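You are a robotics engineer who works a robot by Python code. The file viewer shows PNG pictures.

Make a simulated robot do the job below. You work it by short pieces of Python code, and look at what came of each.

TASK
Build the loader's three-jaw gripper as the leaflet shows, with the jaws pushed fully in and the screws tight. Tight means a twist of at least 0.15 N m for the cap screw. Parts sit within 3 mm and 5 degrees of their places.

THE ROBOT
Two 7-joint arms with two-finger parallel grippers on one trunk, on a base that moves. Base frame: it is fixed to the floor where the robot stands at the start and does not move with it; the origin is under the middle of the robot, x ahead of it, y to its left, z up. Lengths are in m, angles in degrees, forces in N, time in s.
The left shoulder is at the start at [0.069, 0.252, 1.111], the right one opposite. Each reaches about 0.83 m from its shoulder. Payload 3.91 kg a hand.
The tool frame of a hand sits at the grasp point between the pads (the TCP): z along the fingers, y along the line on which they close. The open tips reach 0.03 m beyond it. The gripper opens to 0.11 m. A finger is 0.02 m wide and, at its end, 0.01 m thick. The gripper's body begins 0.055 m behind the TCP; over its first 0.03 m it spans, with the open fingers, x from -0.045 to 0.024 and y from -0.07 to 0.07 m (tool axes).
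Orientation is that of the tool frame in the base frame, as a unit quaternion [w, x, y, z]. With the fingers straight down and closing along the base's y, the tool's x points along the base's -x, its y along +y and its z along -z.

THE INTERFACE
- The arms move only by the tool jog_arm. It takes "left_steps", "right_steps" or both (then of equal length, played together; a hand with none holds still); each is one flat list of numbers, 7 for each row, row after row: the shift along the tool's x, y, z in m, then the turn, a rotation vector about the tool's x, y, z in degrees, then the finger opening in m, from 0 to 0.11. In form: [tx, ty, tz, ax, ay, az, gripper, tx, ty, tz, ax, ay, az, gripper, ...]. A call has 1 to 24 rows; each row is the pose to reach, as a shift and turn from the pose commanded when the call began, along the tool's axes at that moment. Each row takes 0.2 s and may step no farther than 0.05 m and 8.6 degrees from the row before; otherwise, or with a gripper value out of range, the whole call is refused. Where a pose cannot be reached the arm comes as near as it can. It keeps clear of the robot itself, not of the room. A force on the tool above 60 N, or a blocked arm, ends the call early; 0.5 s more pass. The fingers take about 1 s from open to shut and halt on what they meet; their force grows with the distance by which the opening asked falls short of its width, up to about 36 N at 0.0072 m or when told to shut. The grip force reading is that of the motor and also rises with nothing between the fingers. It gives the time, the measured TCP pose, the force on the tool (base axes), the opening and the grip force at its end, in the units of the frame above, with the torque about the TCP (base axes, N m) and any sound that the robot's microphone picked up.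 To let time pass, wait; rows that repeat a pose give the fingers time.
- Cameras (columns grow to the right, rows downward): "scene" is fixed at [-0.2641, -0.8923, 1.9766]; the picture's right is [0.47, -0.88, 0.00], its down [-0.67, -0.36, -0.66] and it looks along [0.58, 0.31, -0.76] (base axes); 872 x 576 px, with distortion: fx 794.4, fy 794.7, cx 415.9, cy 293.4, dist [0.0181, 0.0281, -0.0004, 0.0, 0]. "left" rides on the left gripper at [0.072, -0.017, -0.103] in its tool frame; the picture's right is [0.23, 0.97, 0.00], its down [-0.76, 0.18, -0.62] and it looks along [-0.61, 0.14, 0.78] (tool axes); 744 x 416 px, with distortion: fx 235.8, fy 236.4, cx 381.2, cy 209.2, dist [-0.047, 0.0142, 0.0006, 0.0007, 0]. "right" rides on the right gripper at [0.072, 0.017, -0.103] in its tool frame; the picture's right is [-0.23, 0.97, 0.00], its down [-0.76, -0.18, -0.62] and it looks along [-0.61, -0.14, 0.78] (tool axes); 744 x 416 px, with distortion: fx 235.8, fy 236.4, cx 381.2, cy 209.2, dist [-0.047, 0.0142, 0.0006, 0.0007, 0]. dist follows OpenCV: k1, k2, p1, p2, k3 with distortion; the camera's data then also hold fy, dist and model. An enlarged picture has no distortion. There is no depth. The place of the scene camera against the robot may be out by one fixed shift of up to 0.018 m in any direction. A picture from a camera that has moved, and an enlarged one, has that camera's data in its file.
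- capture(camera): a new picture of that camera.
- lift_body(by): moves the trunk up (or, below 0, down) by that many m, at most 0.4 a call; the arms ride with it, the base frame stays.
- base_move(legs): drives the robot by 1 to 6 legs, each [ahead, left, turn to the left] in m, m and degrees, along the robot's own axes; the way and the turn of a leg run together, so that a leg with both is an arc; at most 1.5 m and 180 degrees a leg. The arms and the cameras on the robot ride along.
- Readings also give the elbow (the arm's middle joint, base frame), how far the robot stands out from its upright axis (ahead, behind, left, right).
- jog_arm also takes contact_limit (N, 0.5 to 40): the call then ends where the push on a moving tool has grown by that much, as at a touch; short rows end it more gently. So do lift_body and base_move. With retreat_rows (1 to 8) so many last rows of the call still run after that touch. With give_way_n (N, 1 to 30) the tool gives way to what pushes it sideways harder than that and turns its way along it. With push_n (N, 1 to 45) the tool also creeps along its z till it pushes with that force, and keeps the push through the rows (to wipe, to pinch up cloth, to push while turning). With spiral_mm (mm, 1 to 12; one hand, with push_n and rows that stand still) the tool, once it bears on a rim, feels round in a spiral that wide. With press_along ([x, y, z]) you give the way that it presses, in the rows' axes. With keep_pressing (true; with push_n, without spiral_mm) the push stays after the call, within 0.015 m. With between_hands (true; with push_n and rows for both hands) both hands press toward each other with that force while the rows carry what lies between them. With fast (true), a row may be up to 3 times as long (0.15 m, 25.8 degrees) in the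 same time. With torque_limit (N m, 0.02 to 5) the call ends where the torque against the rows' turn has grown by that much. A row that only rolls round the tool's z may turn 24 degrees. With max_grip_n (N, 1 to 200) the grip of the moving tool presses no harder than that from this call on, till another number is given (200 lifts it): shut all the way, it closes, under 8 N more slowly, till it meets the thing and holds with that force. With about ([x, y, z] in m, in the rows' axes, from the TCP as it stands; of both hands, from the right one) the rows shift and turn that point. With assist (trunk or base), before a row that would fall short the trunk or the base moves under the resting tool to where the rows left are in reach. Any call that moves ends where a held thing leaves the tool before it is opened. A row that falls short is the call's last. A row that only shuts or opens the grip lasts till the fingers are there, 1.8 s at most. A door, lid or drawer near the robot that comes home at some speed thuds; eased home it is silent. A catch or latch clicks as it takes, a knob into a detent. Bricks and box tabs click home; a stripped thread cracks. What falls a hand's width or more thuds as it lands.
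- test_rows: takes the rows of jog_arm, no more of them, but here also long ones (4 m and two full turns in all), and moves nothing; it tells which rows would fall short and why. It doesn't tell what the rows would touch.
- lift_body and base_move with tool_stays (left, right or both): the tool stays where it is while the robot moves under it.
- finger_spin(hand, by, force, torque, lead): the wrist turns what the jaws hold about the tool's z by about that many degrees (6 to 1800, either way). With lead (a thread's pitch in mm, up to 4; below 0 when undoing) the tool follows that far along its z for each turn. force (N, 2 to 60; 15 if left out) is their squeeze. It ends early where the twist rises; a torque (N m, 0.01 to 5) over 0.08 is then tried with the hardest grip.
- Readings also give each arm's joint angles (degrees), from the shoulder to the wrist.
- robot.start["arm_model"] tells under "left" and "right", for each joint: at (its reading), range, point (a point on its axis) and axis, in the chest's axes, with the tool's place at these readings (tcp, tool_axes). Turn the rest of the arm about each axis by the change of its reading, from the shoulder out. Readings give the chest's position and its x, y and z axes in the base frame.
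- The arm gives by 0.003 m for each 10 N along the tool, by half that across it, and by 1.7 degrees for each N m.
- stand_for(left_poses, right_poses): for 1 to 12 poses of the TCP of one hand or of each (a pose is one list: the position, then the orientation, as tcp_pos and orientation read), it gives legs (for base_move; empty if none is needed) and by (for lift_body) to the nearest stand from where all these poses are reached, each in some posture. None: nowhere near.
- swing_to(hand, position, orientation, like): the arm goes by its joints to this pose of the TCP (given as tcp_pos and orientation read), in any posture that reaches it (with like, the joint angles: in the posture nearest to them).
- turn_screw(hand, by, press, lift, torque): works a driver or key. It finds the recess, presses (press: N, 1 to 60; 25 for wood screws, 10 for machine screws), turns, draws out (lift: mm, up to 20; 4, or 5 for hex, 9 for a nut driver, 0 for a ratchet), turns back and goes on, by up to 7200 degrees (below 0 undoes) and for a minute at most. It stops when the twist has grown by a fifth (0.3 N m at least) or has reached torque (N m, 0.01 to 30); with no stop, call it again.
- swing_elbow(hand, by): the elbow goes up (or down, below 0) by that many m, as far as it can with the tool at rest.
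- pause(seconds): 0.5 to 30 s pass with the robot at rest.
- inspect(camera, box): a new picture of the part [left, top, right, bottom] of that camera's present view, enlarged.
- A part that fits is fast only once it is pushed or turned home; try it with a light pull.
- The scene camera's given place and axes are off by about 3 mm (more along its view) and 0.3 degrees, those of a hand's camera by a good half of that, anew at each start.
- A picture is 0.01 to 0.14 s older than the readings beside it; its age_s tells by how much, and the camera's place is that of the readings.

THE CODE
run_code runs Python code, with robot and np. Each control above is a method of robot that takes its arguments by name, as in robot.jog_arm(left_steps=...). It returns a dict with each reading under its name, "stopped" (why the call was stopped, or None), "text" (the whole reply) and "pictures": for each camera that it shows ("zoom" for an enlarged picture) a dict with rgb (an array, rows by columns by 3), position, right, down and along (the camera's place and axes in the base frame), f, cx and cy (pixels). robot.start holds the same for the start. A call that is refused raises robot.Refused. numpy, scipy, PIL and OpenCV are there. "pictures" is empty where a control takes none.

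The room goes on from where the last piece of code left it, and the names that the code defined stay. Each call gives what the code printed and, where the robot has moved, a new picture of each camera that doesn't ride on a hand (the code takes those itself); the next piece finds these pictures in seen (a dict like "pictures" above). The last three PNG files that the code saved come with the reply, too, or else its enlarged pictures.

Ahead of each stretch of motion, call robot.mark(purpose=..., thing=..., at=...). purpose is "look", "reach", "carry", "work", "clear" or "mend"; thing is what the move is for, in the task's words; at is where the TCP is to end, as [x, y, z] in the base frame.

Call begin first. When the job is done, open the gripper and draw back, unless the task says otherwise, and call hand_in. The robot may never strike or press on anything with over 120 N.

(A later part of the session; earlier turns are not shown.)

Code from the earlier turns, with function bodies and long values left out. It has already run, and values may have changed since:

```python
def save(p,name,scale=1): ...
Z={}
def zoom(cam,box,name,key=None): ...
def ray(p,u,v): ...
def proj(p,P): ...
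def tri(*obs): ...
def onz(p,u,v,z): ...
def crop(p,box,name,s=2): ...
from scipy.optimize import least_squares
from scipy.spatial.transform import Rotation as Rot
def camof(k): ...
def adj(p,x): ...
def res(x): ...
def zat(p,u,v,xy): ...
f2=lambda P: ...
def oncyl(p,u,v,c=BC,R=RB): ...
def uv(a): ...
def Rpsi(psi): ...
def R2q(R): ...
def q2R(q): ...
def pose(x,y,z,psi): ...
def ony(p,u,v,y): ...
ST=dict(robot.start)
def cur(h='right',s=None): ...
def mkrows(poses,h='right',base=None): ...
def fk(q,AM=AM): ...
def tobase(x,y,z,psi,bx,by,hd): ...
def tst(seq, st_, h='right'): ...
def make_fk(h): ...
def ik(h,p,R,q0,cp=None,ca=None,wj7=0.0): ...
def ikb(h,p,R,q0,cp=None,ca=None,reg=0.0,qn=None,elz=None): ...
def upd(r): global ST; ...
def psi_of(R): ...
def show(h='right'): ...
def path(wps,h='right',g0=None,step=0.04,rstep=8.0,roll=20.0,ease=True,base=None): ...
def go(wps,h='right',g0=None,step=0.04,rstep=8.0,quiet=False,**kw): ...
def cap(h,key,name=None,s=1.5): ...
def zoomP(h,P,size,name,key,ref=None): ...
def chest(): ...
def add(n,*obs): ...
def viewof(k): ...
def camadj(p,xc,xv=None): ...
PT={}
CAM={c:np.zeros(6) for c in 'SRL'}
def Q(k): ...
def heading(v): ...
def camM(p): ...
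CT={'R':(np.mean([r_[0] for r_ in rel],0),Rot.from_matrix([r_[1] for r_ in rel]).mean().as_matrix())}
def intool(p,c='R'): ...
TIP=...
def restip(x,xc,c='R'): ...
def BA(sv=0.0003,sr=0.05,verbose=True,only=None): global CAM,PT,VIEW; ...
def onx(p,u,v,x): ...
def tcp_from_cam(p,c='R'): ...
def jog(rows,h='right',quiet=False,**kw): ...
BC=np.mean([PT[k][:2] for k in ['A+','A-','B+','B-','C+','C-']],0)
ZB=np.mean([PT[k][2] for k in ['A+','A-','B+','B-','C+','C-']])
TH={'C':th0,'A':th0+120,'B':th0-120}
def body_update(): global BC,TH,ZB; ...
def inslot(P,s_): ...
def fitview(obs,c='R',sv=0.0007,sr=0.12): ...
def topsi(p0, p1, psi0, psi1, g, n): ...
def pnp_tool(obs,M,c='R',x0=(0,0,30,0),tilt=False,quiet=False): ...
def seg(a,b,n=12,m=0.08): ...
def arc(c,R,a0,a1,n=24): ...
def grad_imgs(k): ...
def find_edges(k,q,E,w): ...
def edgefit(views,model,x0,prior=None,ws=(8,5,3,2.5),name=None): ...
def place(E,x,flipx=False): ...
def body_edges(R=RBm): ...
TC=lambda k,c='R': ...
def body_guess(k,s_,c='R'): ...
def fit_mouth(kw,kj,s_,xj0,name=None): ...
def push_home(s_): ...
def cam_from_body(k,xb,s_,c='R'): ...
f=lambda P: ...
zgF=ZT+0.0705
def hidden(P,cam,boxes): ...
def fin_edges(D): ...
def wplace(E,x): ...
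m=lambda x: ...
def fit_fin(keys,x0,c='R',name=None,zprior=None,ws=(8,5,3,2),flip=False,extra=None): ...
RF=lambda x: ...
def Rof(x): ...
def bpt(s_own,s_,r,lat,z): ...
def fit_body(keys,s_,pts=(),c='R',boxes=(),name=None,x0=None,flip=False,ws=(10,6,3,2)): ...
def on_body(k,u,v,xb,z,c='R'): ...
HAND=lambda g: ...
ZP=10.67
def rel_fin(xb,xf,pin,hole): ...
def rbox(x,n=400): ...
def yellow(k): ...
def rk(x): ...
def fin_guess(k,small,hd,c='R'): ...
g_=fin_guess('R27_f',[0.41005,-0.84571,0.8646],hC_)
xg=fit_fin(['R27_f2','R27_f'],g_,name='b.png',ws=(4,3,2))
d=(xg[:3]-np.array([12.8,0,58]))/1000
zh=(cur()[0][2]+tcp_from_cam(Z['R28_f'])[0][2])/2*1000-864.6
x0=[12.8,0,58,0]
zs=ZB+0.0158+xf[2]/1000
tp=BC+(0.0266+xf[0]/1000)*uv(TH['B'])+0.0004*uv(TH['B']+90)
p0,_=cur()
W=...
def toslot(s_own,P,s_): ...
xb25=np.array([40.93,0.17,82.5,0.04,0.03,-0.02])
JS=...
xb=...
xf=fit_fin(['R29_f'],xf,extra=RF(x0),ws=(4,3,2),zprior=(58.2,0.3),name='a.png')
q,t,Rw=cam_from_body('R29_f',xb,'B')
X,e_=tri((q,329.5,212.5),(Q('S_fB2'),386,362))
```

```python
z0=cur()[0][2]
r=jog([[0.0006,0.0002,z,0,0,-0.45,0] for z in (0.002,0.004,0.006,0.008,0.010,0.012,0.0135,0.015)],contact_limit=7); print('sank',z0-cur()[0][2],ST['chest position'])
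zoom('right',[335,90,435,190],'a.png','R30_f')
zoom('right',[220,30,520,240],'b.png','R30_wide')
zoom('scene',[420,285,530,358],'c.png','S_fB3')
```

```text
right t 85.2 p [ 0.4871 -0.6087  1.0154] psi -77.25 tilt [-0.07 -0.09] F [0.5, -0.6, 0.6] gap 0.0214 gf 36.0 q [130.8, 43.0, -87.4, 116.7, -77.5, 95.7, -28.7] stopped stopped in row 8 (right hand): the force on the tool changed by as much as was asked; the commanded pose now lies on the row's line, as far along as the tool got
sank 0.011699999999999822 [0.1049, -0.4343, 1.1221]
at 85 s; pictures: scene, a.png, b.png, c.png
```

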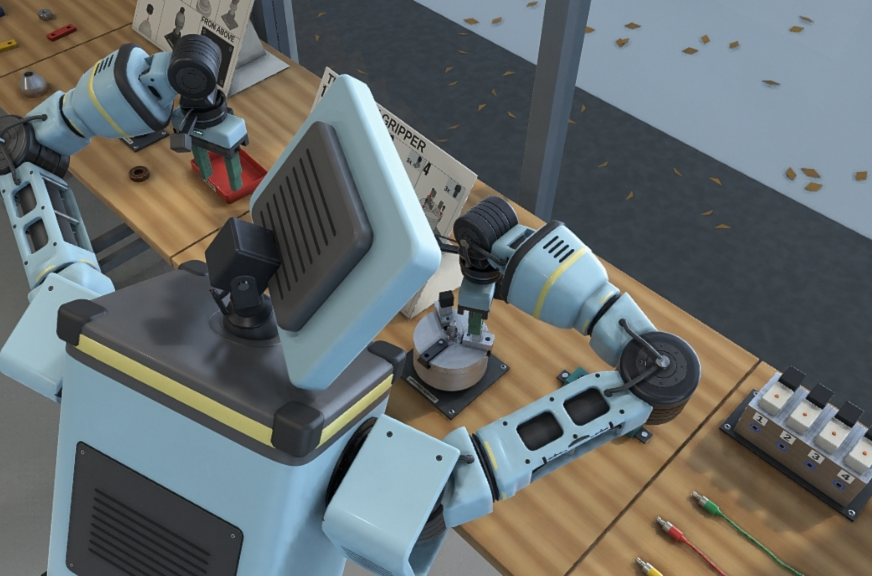

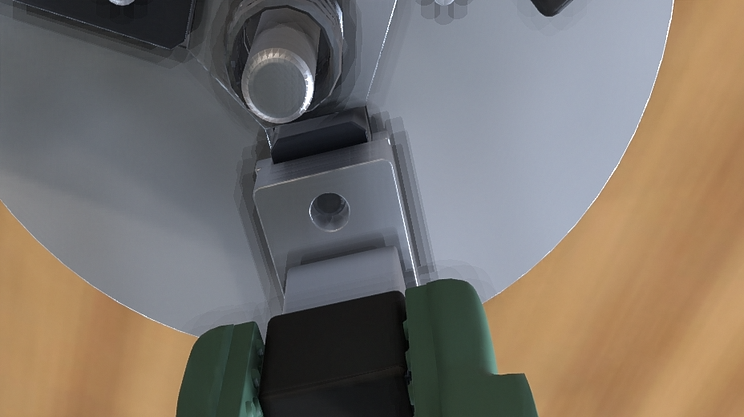

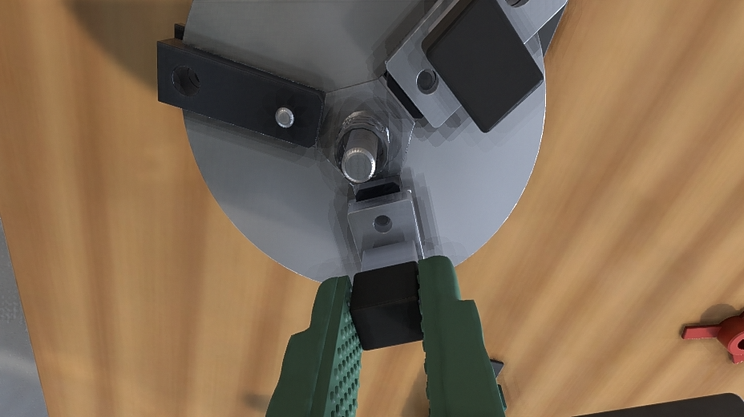

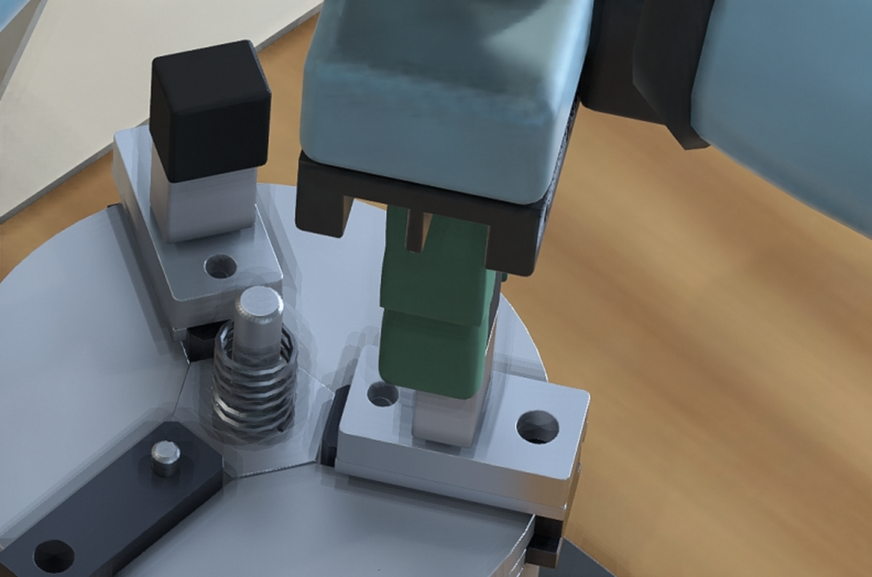

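```python
def dense(wps,h,g0,n):
    """n poses along the waypoints, evenly in 'effort' (distance and turn), easing in at the end"""
    p,R=cur(h); P=[p]; A_=[psi_of(R)]; G=[g0]; tilt=Rot.from_matrix(R@Rpsi(A_[0]).T).as_rotvec()
    off=360*round((wps[0][1]-A_[0])/360); A_[0]+=off
    for a,b_,c in wps: P.append(np.array(a,float)); A_.append(b_); G.append(c)
    P=np.array(P); A_=np.array(A_); c=np.r_[0,np.cumsum(np.maximum(np.maximum(np.linalg.norm(np.diff(P,axis=0),axis=1)/0.03,np.abs(np.diff(A_))/8.0),0.6))]
    if n is None: return c[-1]
    out=[]
    for s_ in np.linspace(0,c[-1],n+1)[1:]:
        out.append((np.array([np.interp(s_,c,P[:,i]) for i in range(3)]),Rot.from_rotvec(tilt*max(0,1-3*s_/c[-1])).as_matrix()@Rpsi(np.interp(s_,c,A_)),float(np.interp(s_,c,G))))
    return out
def go2(WL,WR,gL,gR):
    n=int(np.ceil(max(dense(WL,'left',gL,None),dense(WR,'right',gR,None))))
    PL,PR=dense(WL,'left',gL,n),dense(WR,'right',gR,n); bL,bR=cur('left'),cur('right')
    k=int(np.ceil(n/np.ceil(n/24)))
    for i in range(0,n,k):
        r=upd(robot.jog_arm(left_steps=mkrows(PL[i:i+k],'left',bL),right_steps=mkrows(PR[i:i+k],'right',bR)))
        if r['stopped']: break
        j=min(i+k,n)-1; bL,bR=PL[j][:2],PR[j][:2]
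    show('left'); show('right'); return r
hB=-126.93; smB=PT['fB_big'][:2]-0.033*uv(hB); gB=smB+0.0128*uv(hB); print(gB,PT['s1'],PT['s2'],PT['s3'])
psi_s1=5; gs1=PT['s1'][:2]+0.003*uv(psi_s1)
p0,_=cur(); 
WR=[((p0[0],p0[1],1.05),-77,0.036),((0.51,-0.68,1.045),-50,0.03),((gs1[0]-0.003,gs1[1]+0.015,0.985),-2,0.028),((*gs1,0.95),psi_s1,0.028),((*gs1,0.944),psi_s1,0.028),((*gs1,0.943),psi_s1,0.028)]
WL=[((0.51,-0.165,1.08),-55,0.045),((gB[0]-0.003,gB[1]+0.002,0.99),-122,0.04),((*gB,0.962),hB,0.04),((*gB,0.956),hB,0.04),((*gB,0.955),hB,0.04)]
print(robot.test_rows(right_steps=mkrows([(np.array(a),Rpsi(b),c) for a,b,c in WR]))['text'],robot.test_rows(left_steps=mkrows([(np.array(a),Rpsi(b),c) for a,b,c in WL],'left'))['text'])
pL0=cap('left','L1'); rel=[]
Z['L_body']['tcp']=cur('left',robot.start)
robot.mark(purpose='clear',thing='second finger',at=[p0[0],p0[1],1.05])
jog([[0,0,0,0,0,0,0.032],[0,0,-0.002,0,0,0,0.034]],quiet=True)
robot.mark(purpose='reach',thing='third finger (left hand); the right waits over the first screw',at=[*gB,zgF])
go2(WL,WR,0.05,0.034)
p=cap('left','L2','c.png')
zoom('left',[290,60,460,220],'a.png','L2_f')
zoom('right',[300,60,470,220],'b.png','R31_s')
```

```text
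[ 0.5495 -0.1914] [ 0.5471 -0.7847  0.8841] [ 0.5374 -0.8153  0.8842] [ 0.5279 -0.8458  0.8842]
every row is in reach every row is in reach
left t 90.7 p [ 0.5468 -0.1903  0.9548] psi -126.92 tilt [0. 0.] F [0.8, -0.1, 0.1] gap 0.041 gf 0.0 q [119.0, 50.4, -85.9, 107.8, 91.8, -94.2, -69.0] stopped None
right t 90.7 p [ 0.551  -0.784   0.9424] psi 5.27 tilt [-0.01  0.11] F [-0.1, -0.8, 0.1] gap 0.0293 gf 0.1 q [117.6, 61.6, -86.5, 103.7, -89.6, 92.9, -143.6] stopped None
at 91 s; pictures: scene, c.png, a.png, b.png
```

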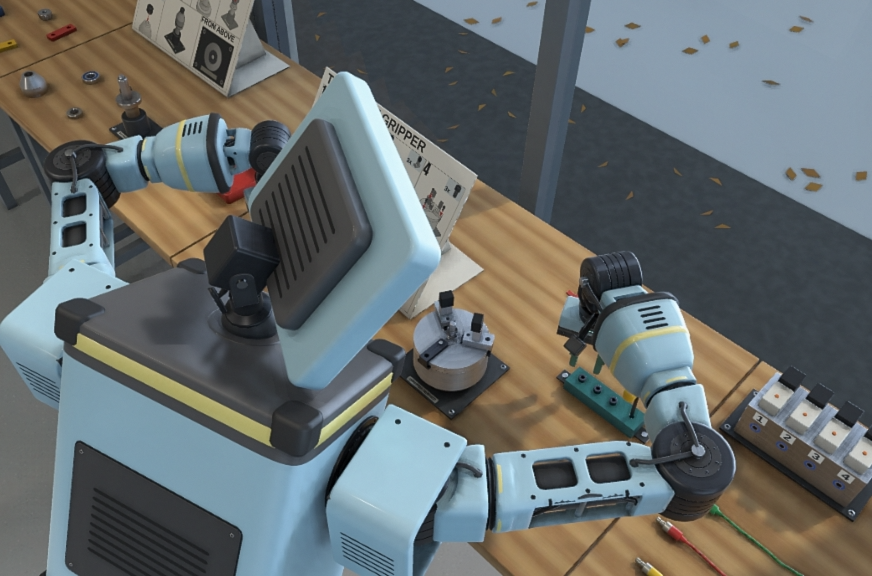

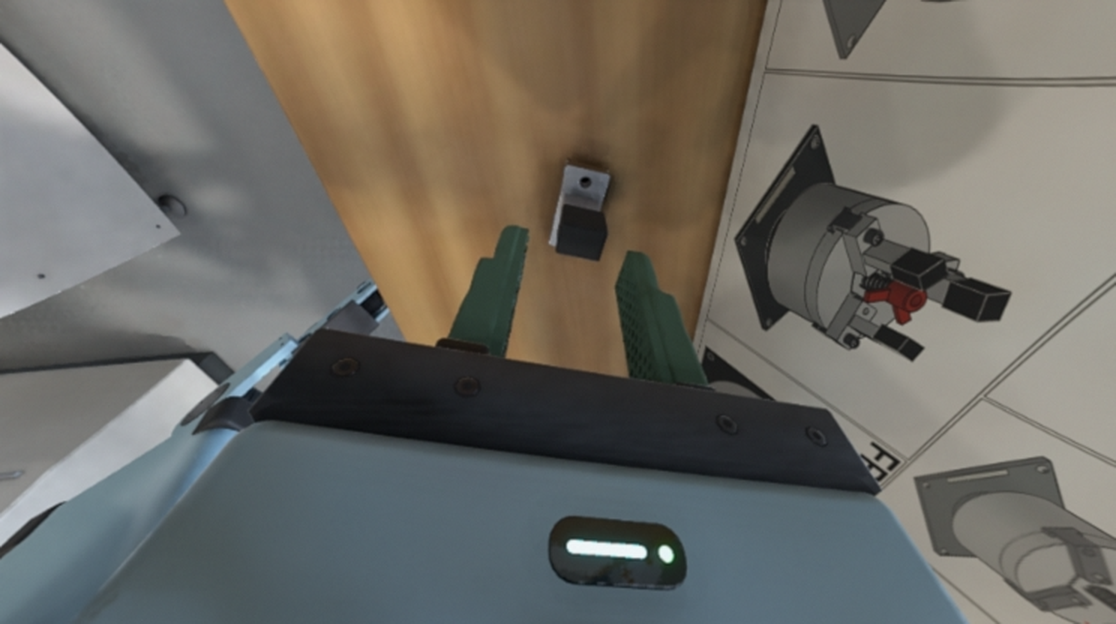

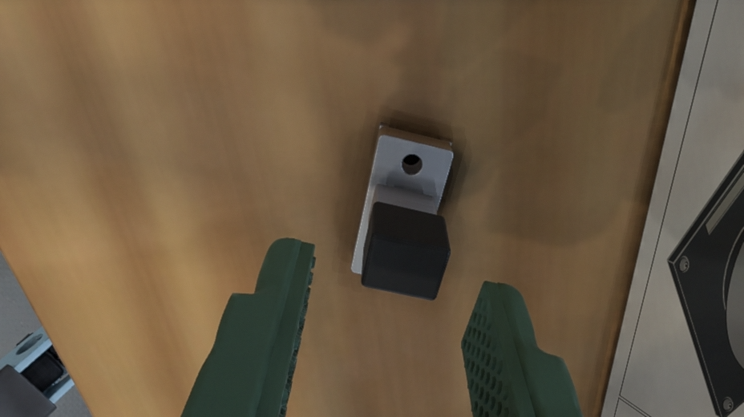

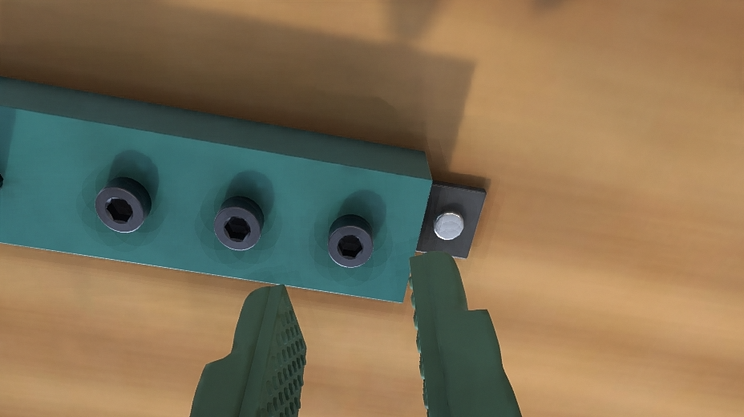

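```python
zoom('left',[520,125,700,260],'b.png','L2_leaf')
zoom('left',[340,95,430,180],'a.png','L2_f2')
Z['L2_f']['tcp']=cur('left')
rel=[]
for k in ['L_body','L1','L2_f']:
    t,R=Z[k]['tcp']; rel.append((R.T@(Z[k]['position']-t),R.T@camM(Z[k]))); print(k,rel[-1][0]*1000)
CT['L']=(np.mean([r_[0] for r_ in rel],0),Rot.from_matrix([r_[1] for r_ in rel]).mean().as_matrix())
TIP['L']=[('L2_f',314,245,1,-1,0.041),('L2_f',485,281,1,1,0.041),('L2_f',462,345,-1,1,0.041),('L_f',449,320,1,-1,0.1102)]
tipm=np.array([10.18,1.19,29.98])/1000; c0=CAM['L'].copy()
s=least_squares(lambda x:np.r_[restip(tipm,np.r_[x,c0[3:]],'L')/2,(x-c0[:3])/0.0013],c0[:3],x_scale=0.001); print(s.x*1000,c0[:3]*1000,np.round(s.fun,1)); CAM['L']=np.r_[s.x,c0[3:]]
FM={'small':(0,0,0),'fl':(6.6,-11.8,0),'fr':(6.6,11.8,0),'br':(-41.6,11.8,0),'bl':(-41.6,-11.8,0),'big':(-33,0,0)}
g_=pnp_tool([('L2_f','small',412,164),('L2_f','fl',379,136),('L2_f','fr',453,152),('L2_f','bl',351.5,272)],FM,'L',x0=(12,0,88,0))
xg=fit_fin(['L2_f2','L2_f'],g_,'L',name='a.png',ws=(4,3,2))
```

```text
L_body [  73.4561  -17.5472 -104.5472]
L1 [  73.575   -17.4087 -104.9853]
L2_f [  72.2065  -15.1046 -104.8   ]
[-1.3369 -1.8191 -2.6266] [-0.5205 -1.2297 -2.6402] [ 0.2 -0.2 -0.   0.  -0.6  0.6  0.1 -0.2 -0.6 -0.5  0. ]
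pose [15.58  3.04 89.63 -0.67] res [-0.6  0.6  0.6 -0.8 -0.3  0.   0.3  0.2]
fit [15.4   3.2  90.52 -0.01] n 162 med|r| 0.18
at 91 s; pictures: b.png, a.png
```

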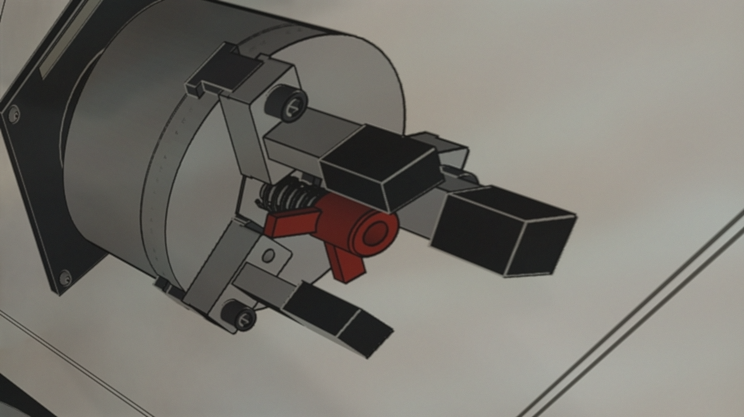

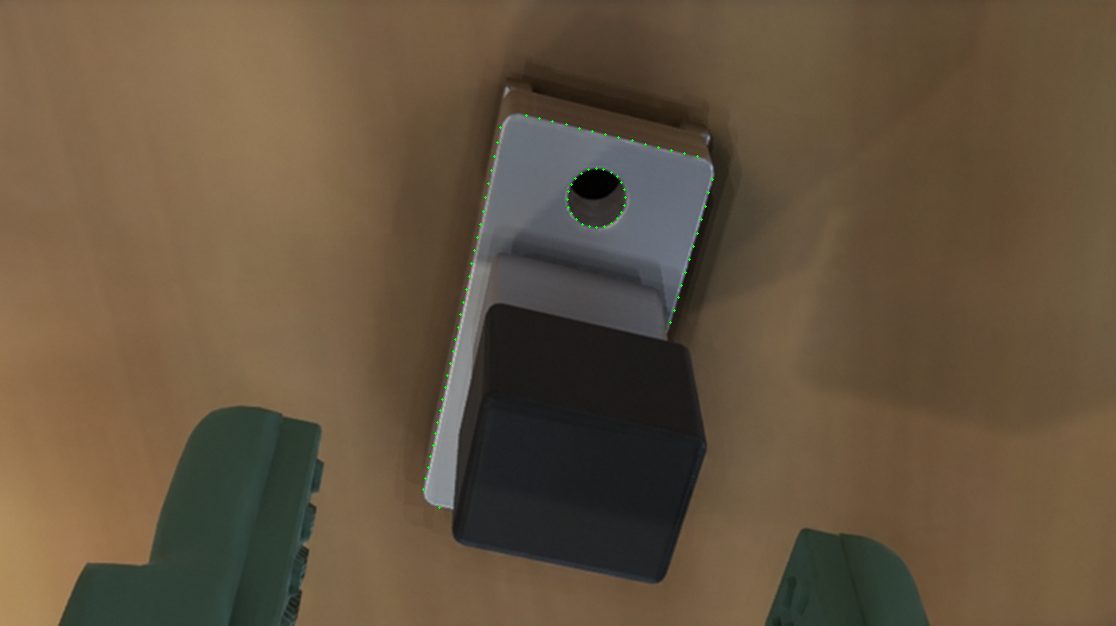

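```python
d=(xg[:3]-np.array([12.8,0,57]))/1000; print(d)
r=jog([[d[0],d[1],d[2]*0.35,0,0,0,0.039],[d[0],d[1],d[2]*0.75,0,0,0,0.037],[d[0],d[1],d[2],0,0,0,0.033],[d[0],d[1],d[2],0,0,0,0.030],[d[0],d[1],d[2],0,0,0,0.0]],'left')
zoom('left',[325,85,425,185],'a.png','L3_f'); zh=(cur('left')[0][2]+tcp_from_cam(Z['L3_f'],'L')[0][2])/2*1000-864.6; print(zh)
x0=[12.8,0,57,0]; xf=fit_fin(['L3_f'],x0,'L',name='a.png',extra=RF(x0),ws=(7,4,3,2),zprior=(57,0.5))
```

```text
[0.0026 0.0032 0.0335]
left t 92.3 p [ 0.552  -0.1903  0.9215] psi -126.92 tilt [-0.05  0.1 ] F [0.4, -0.1, -0.2] gap 0.0214 gf 36.1 q [115.4, 49.9, -87.2, 106.8, 88.4, -91.1, -69.7] stopped None
56.92303884911951
fit [11.93 -0.35 56.93  0.04] n 64 med|r| 0.17
at 92 s; pictures: scene, a.png
```

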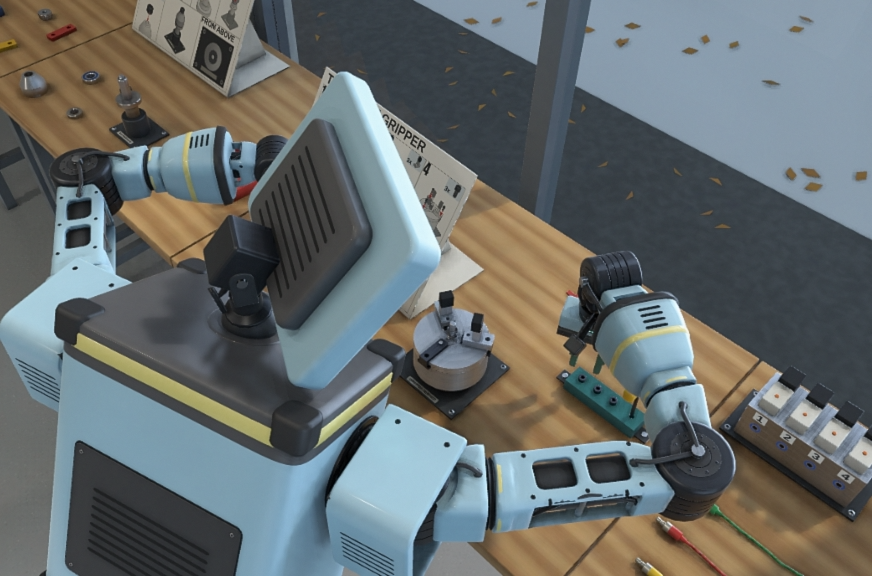

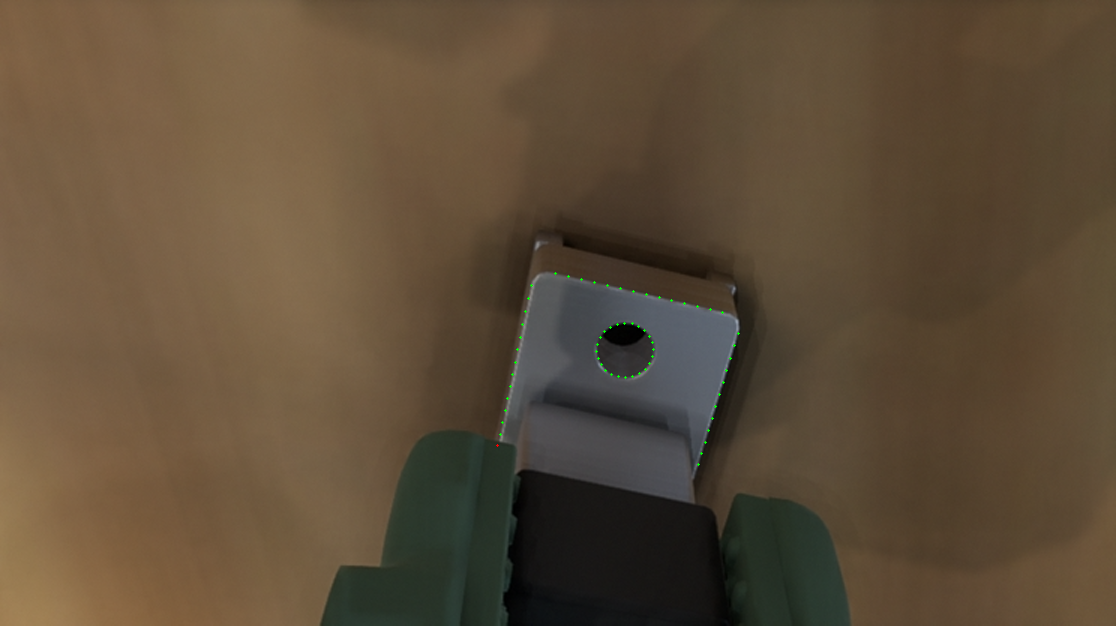

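```python
zs=ZB+0.0158+xf[2]/1000; tp=BC+(0.0268+xf[0]/1000)*uv(TH['A']); print(zs,tp); pa=TH['A']-360
p0,_=cur('left')
W=[((p0[0]-0.006,p0[1]-0.006,0.96),-129,0),((0.49,-0.32,1.03),-157,0),((0.44,-0.48,1.055),-188,0),((tp[0]-0.006,tp[1]+0.012,1.052),-196,0),((*tp,zs+0.028),pa,0),((*tp,zs+0.016),pa,0),((*tp,zs+0.013),pa,0),((*tp,zs+0.012),pa,0),((*tp,zs+0.012),pa,0)]
t_=robot.test_rows(left_steps=mkrows([(np.array(a),Rpsi(b),c) for a,b,c in W],'left'))['text']; print(t_)
if 'every row' in t_:
    robot.mark(purpose='carry',thing='third finger onto its jaw',at=[*tp,zs])
    go(W,'left',g0=0,step=0.032); print(ST['chest position'])
    zoom('left',[325,85,425,185],'a.png','L4_f')
    zoom('left',[240,25,540,235],'b.png','L4_wide')
    zoom('scene',[395,300,505,373],'c.png','S_fA')
```

```text
1.0130565111553156 [ 0.4416 -0.558 ]
every row is in reach
left t 96.6 p [ 0.4423 -0.558   1.0245] psi 162.51 tilt [ 0.1  -0.13] F [-0.7, 0.8, -1.7] gap 0.0214 gf 36.2 q [128.4, -6.7, -81.6, 87.9, 99.0, -97.7, -101.2] stopped None
[0.1045, -0.4345, 1.1206]
at 97 s; pictures: scene, a.png, b.png, c.png
```

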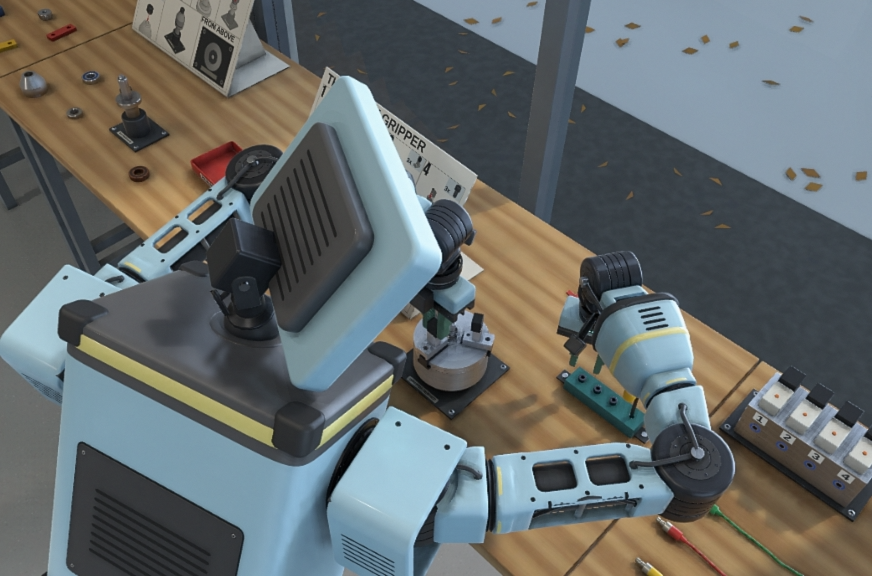

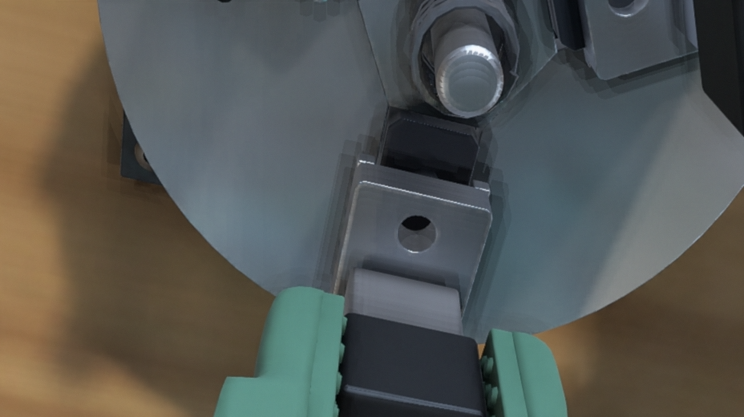

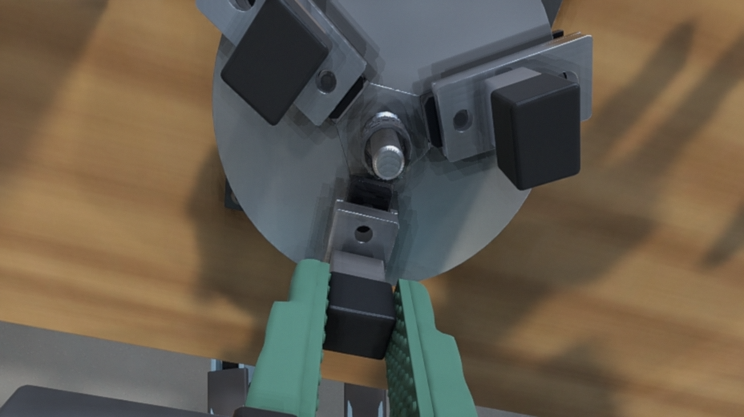

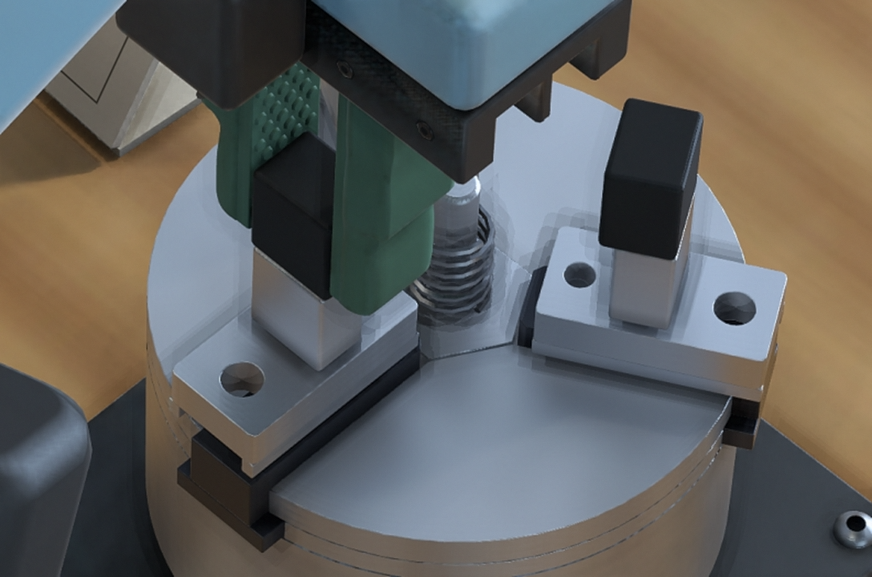

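```python
ZF=15.8
print('B holes',inslot(onz(Q('S_fA'),580,274.5,ZB+ZF/1000),'B'),inslot(onz(Q('S_fA'),735,307.5,ZB+ZF/1000),'B'))
xb=fit_body(['L4_wide','L4_f'],'A',[('L4_wide',462,120,bpt('A','B',26.6,0.28,ZF)),('L4_wide',326,82,bpt('A','C',27.3,-0.1,ZF))],c='L',boxes=HAND(22)+[((-30,-13,55),(20,13,70))],name='b.png',ws=(8,5,3,2))
q,t,Rw=cam_from_body('L4_f',xb,'A','L')
zz=ZB+(xb[2]-xf[2])/1000; sm=onz(q,416.5,234,zz); print('small',inslot(sm,'A'),'big by scene',inslot(onz(Q('S_fA'),242,379,zz),'A'))
dd=rel_fin(xb,xf,bpt('A','A',*JS['A'][0]),bpt('A','A',*JS['A'][1]))
xb16=fit_body(['R16_wide','R16_mouth'],'A',[('R16_wide',486,33,toslot('A',[0,0,0],'A')+bpt('A','B',15.7,-9.2,0))],boxes=HAND(4)); print(on_body('R16_mouth',310,134,xb16,ZP),on_body('R16_mouth',360.5,296.5,xb16,5.5))
```

```text
B holes [27.18  0.62 15.8 ] [60.17  0.82 15.8 ]
fit [40.59  0.81 83.29 -0.74 -0.03  0.02] n 150 med|r| 0.09
  pts res [-1.4 -0.1  0.3  3. ]
small [28.75 -1.45 26.35] big by scene [61.38 -1.38 26.35]
pin minus hole: dx 1.82 dy 1.57, drop to seat 10.76, turn by -0.18
fit [80.11  0.25 25.67 -1.45  0.01 -0.01] n 181 med|r| 0.09
  pts res [-0.1  0. ]
[-26.9984  -0.6694  10.67  ] [-60.0281  -1.5275   5.5   ]
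at 97 s; pictures: b.png
```

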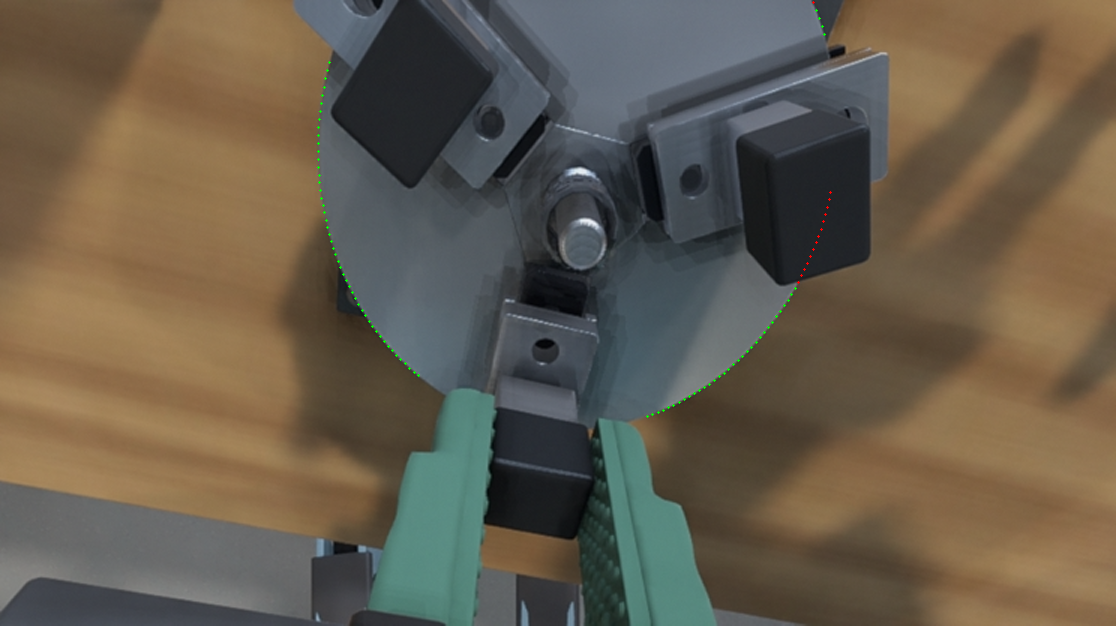

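```python
z0=cur('left')[0][2]
r=jog([[0.0019,0.0013,z,0,0,0,0] for z in (0.001,0.0025,0.004,0.006,0.008,0.010,0.012,0.0135,0.015)],'left',contact_limit=7); print('sank',z0-cur('left')[0][2],ST['chest position'])
zoom('left',[325,85,425,185],'a.png','L5_f')
zoom('left',[240,25,540,235],'b.png','L5_wide')
zoom('scene',[395,300,505,373],'c.png','S_fA2')
```

```text
left t 99.0 p [ 0.443  -0.5592  1.0123] psi 162.51 tilt [ 0.1  -0.13] F [0.5, 0.1, 0.5] gap 0.0214 gf 35.8 q [127.2, -6.9, -83.0, 87.9, 98.1, -96.3, -101.3] stopped stopped in row 9 (left hand): the force on the tool changed by as much as was asked; the commanded pose now lies on the row's line, as far along as the tool got
sank 0.012199999999999989 [0.1039, -0.4341, 1.1235]
at 99 s; pictures: scene, a.png, b.png, c.png
```

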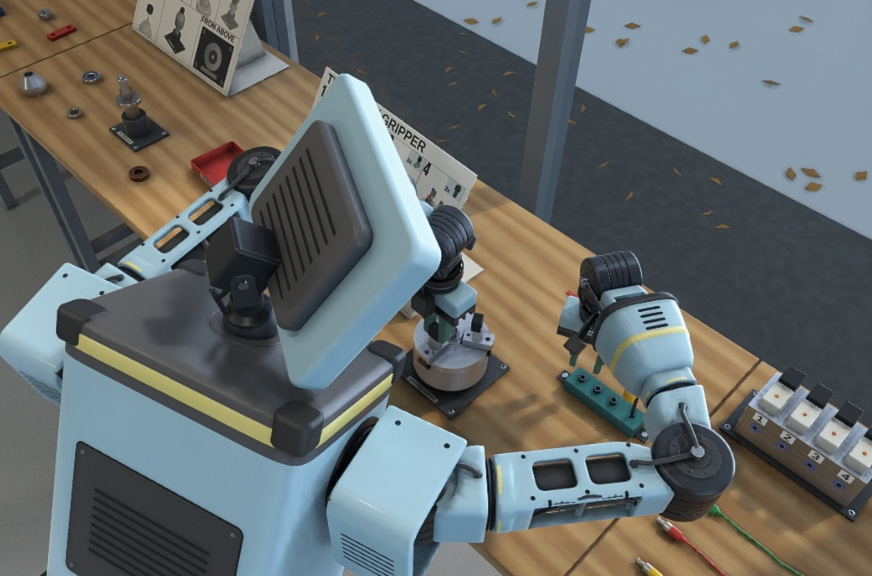

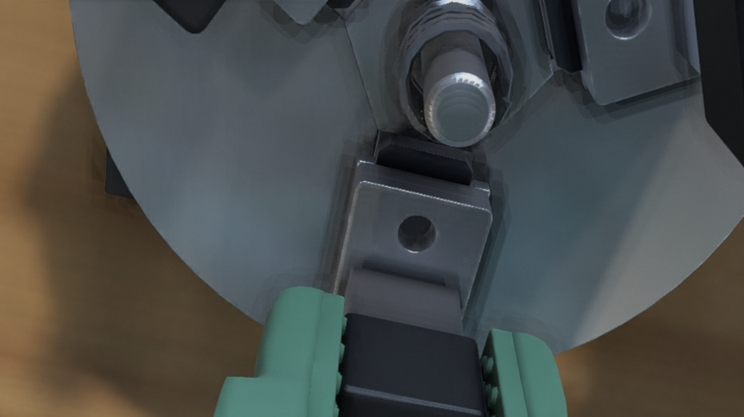

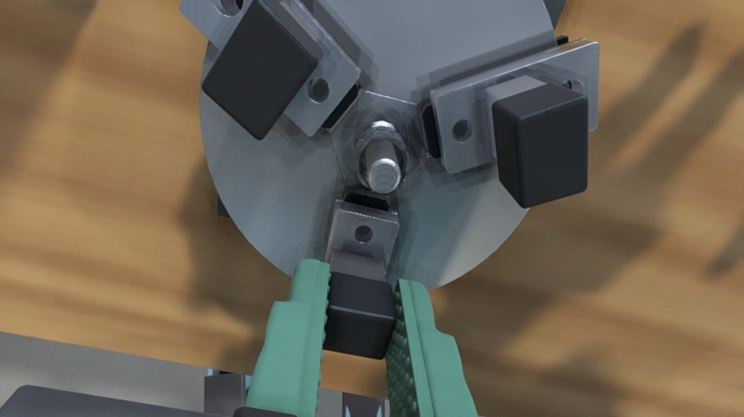

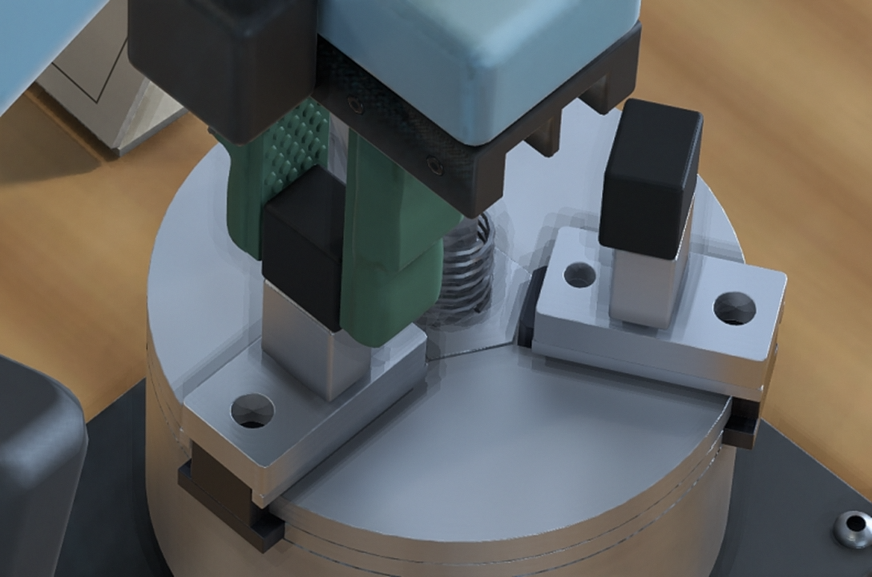

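```python
p0,_=cur('left')
robot.mark(purpose='clear',thing='third finger',at=[0.49,-0.27,1.07])
jog([[0,0,0,0,0,0,0.032],[0,0,-0.002,0,0,0,0.034]],'left',quiet=True)
go([((p0[0]-0.002,p0[1],1.052),-197.5,0.036),((0.44,-0.49,1.072),-191,0.04),((0.49,-0.27,1.07),-170,0.06)],'left',g0=0.034,step=0.04)
zoom('right',[335,130,425,200],'a.png','R32_s')
p=cap('left','L6'); zoomP('left',[*BC,0.96],130,'b.png','L6_b',p)
zoom('scene',[400,280,520,360],'c.png','S_3f')
```

```text
left t 102.7 p [ 0.4884 -0.2712  1.0687] psi -169.90 tilt [-0.37  0.31] F [-0.4, 0.0, 0.4] gap 0.0602 gf 0.0 q [132.8, 41.4, -81.2, 113.7, 107.6, -101.7, -94.4] stopped None
at 103 s; pictures: scene, a.png, b.png, c.png
```

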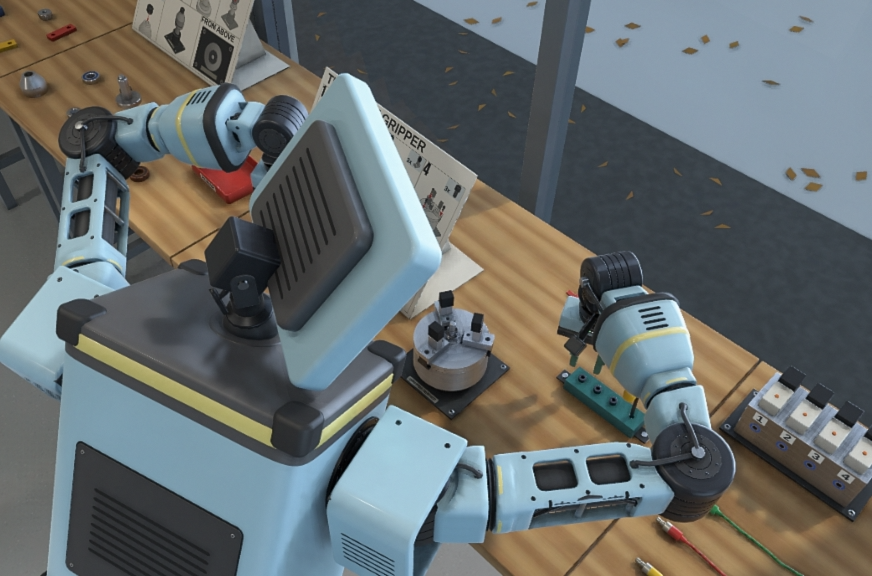

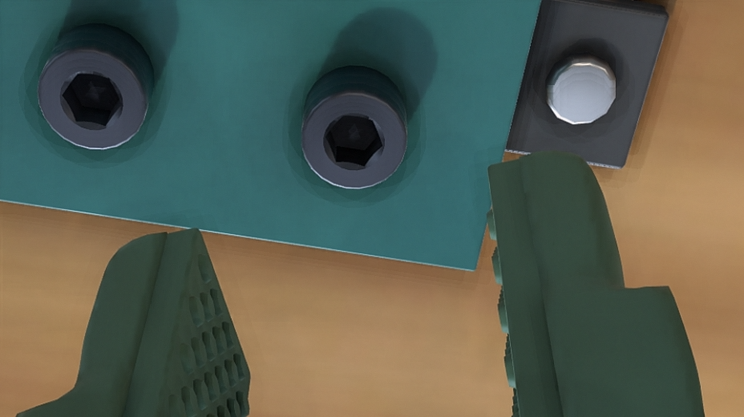

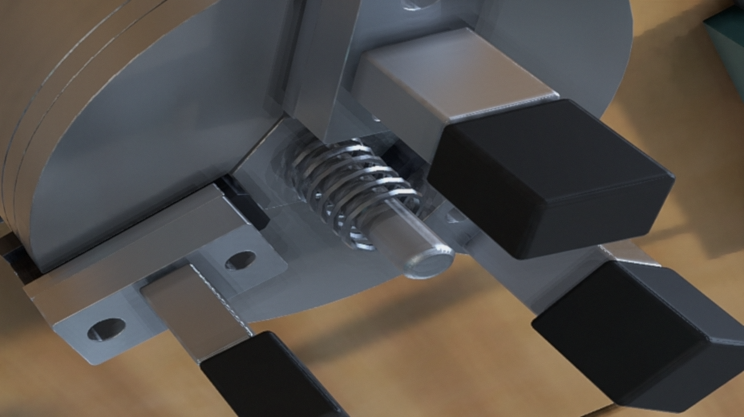

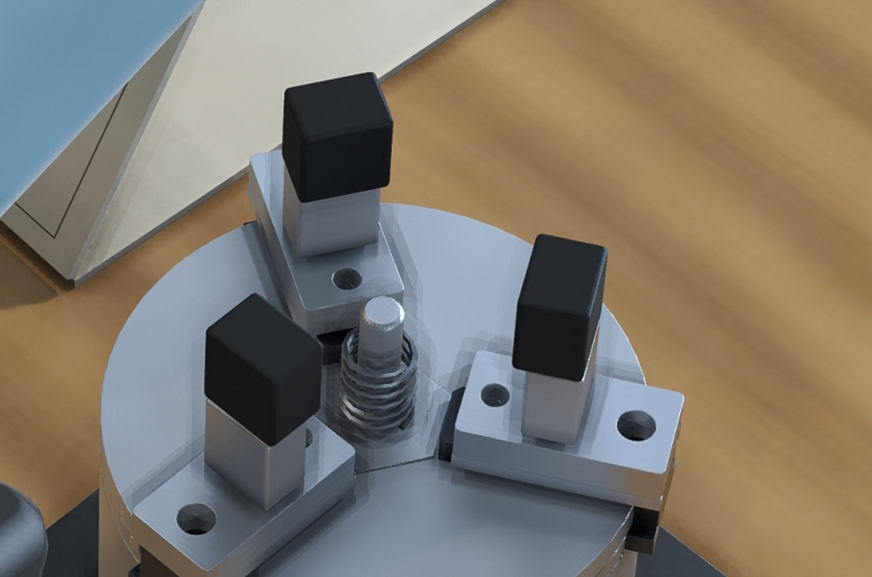

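```python
def tool_pt(k,u,v,z,c='R'): return onz(TC(k,c)[1],u,v,z/1000)*1000
def fit_circle(k,x0,R,c='R',zp=0.3,name=None,ws=(6,4,2)):
    E=arc((0,0,0),R,0,350,36)
    return edgefit([TC(k,c)],lambda x:place(E,[x[0],x[1],x0[2],0]),x0[:2],ws=ws,name=name)
t,R=tcp_from_cam(Z['R32_s']); zz=((t[2]+cur()[0][2])/2-0.8841)*1000; a=tool_pt('R32_s',354,140,zz); b_=tool_pt('R32_s',93.5,98.5,zz); print(zz,a,b_,np.linalg.norm(a-b_), np.linalg.norm(tool_pt('R32_s',302,140,zz)-tool_pt('R32_s',407,140,zz)))
d=(a-np.array([3.0,0,23.6]))/1000; print(d)
robot.mark(purpose='reach',thing='first cap screw',at=[*gs1,0.9075])
r=jog([[d[0],d[1],d[2]*f_,0,0,0,g] for f_,g in [(0.4,0.028),(0.7,0.026),(0.9,0.024),(1,0.023),(1,0.022)]],contact_limit=6)
zoom('right',[335,130,425,200],'a.png','R33_s')
```

```text
58.08457016323343 [ 3.502  -0.6507 58.0846] [ 15.8311 -30.0112  58.0846] 31.84408357664513 12.92625196318643
[ 0.0005 -0.0007  0.0345]
right t 105.3 p [ 0.5492 -0.7858  0.9087] psi 5.27 tilt [-0.01  0.11] F [0.1, -0.5, -0.7] gap 0.0221 gf 0.1 q [114.1, 61.8, -87.0, 103.9, -92.3, 89.6, -143.7] stopped None
at 105 s; pictures: scene, a.png
```

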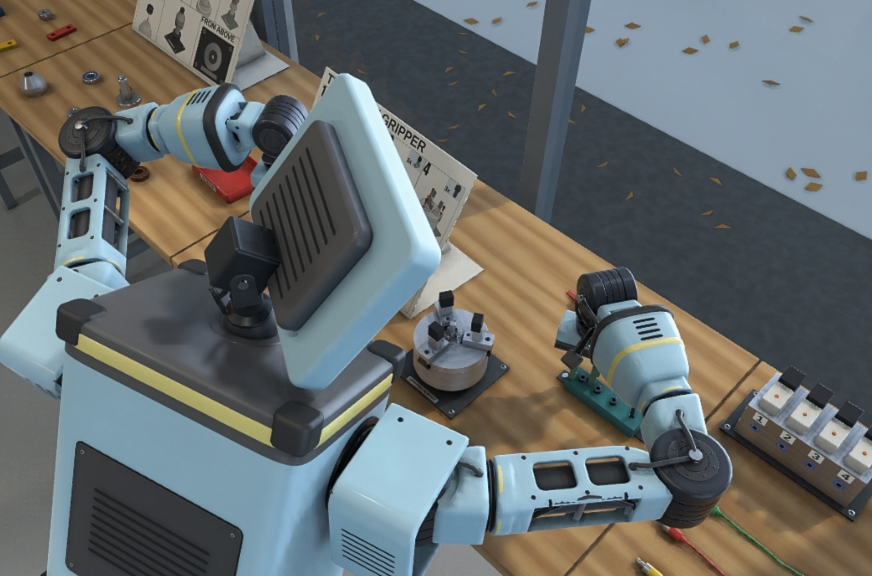

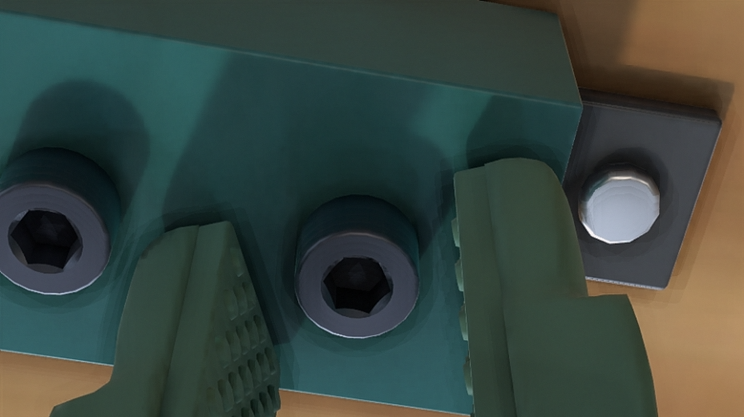

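```python
s=least_squares(lambda z:[np.linalg.norm(tool_pt('R33_s',357,285,z[0])-tool_pt('R33_s',44,237,z[0]))-32.0],[24.]); zs1=s.x[0]; a=tool_pt('R33_s',357,285,zs1); print(a)
dz=min(0.001,max(0,(zs1-23.4)/1000))
jog([[0,a[1]/1000,dz,0,0,0,0.016],[0,a[1]/1000,dz,0,0,0,0.0]])
zoom('right',[335,130,425,200],'a.png','R34_s')
robot.mark(purpose='carry',thing='first cap screw',at=[*(BC+0.063*uv(TH['C'])),1.0])
r=jog([[0,0,-z,0,0,0,0] for z in (0.004,0.012,0.022,0.034)])
zoom('right',[335,130,425,200],'b.png','R35_s')
zoom('scene',[530,330,630,400],'c.png','S_s1')
```

```text
[ 3.6104  0.22   23.0534]
right t 106.3 p [ 0.5499 -0.7855  0.9075] psi 5.27 tilt [-0.01  0.11] F [0.2, 0.0, -0.4] gap 0.0114 gf 35.8 q [114.1, 61.7, -87.0, 103.7, -92.3, 89.6, -143.7] stopped None
right t 107.5 p [ 0.5493 -0.7858  0.9415] psi 5.27 tilt [-0.01  0.11] F [0.0, 0.4, 0.3] gap 0.0114 gf 36.8 q [116.9, 61.7, -84.8, 103.7, -89.9, 93.8, -143.7] stopped None
at 108 s; pictures: scene, a.png, b.png, c.png
```

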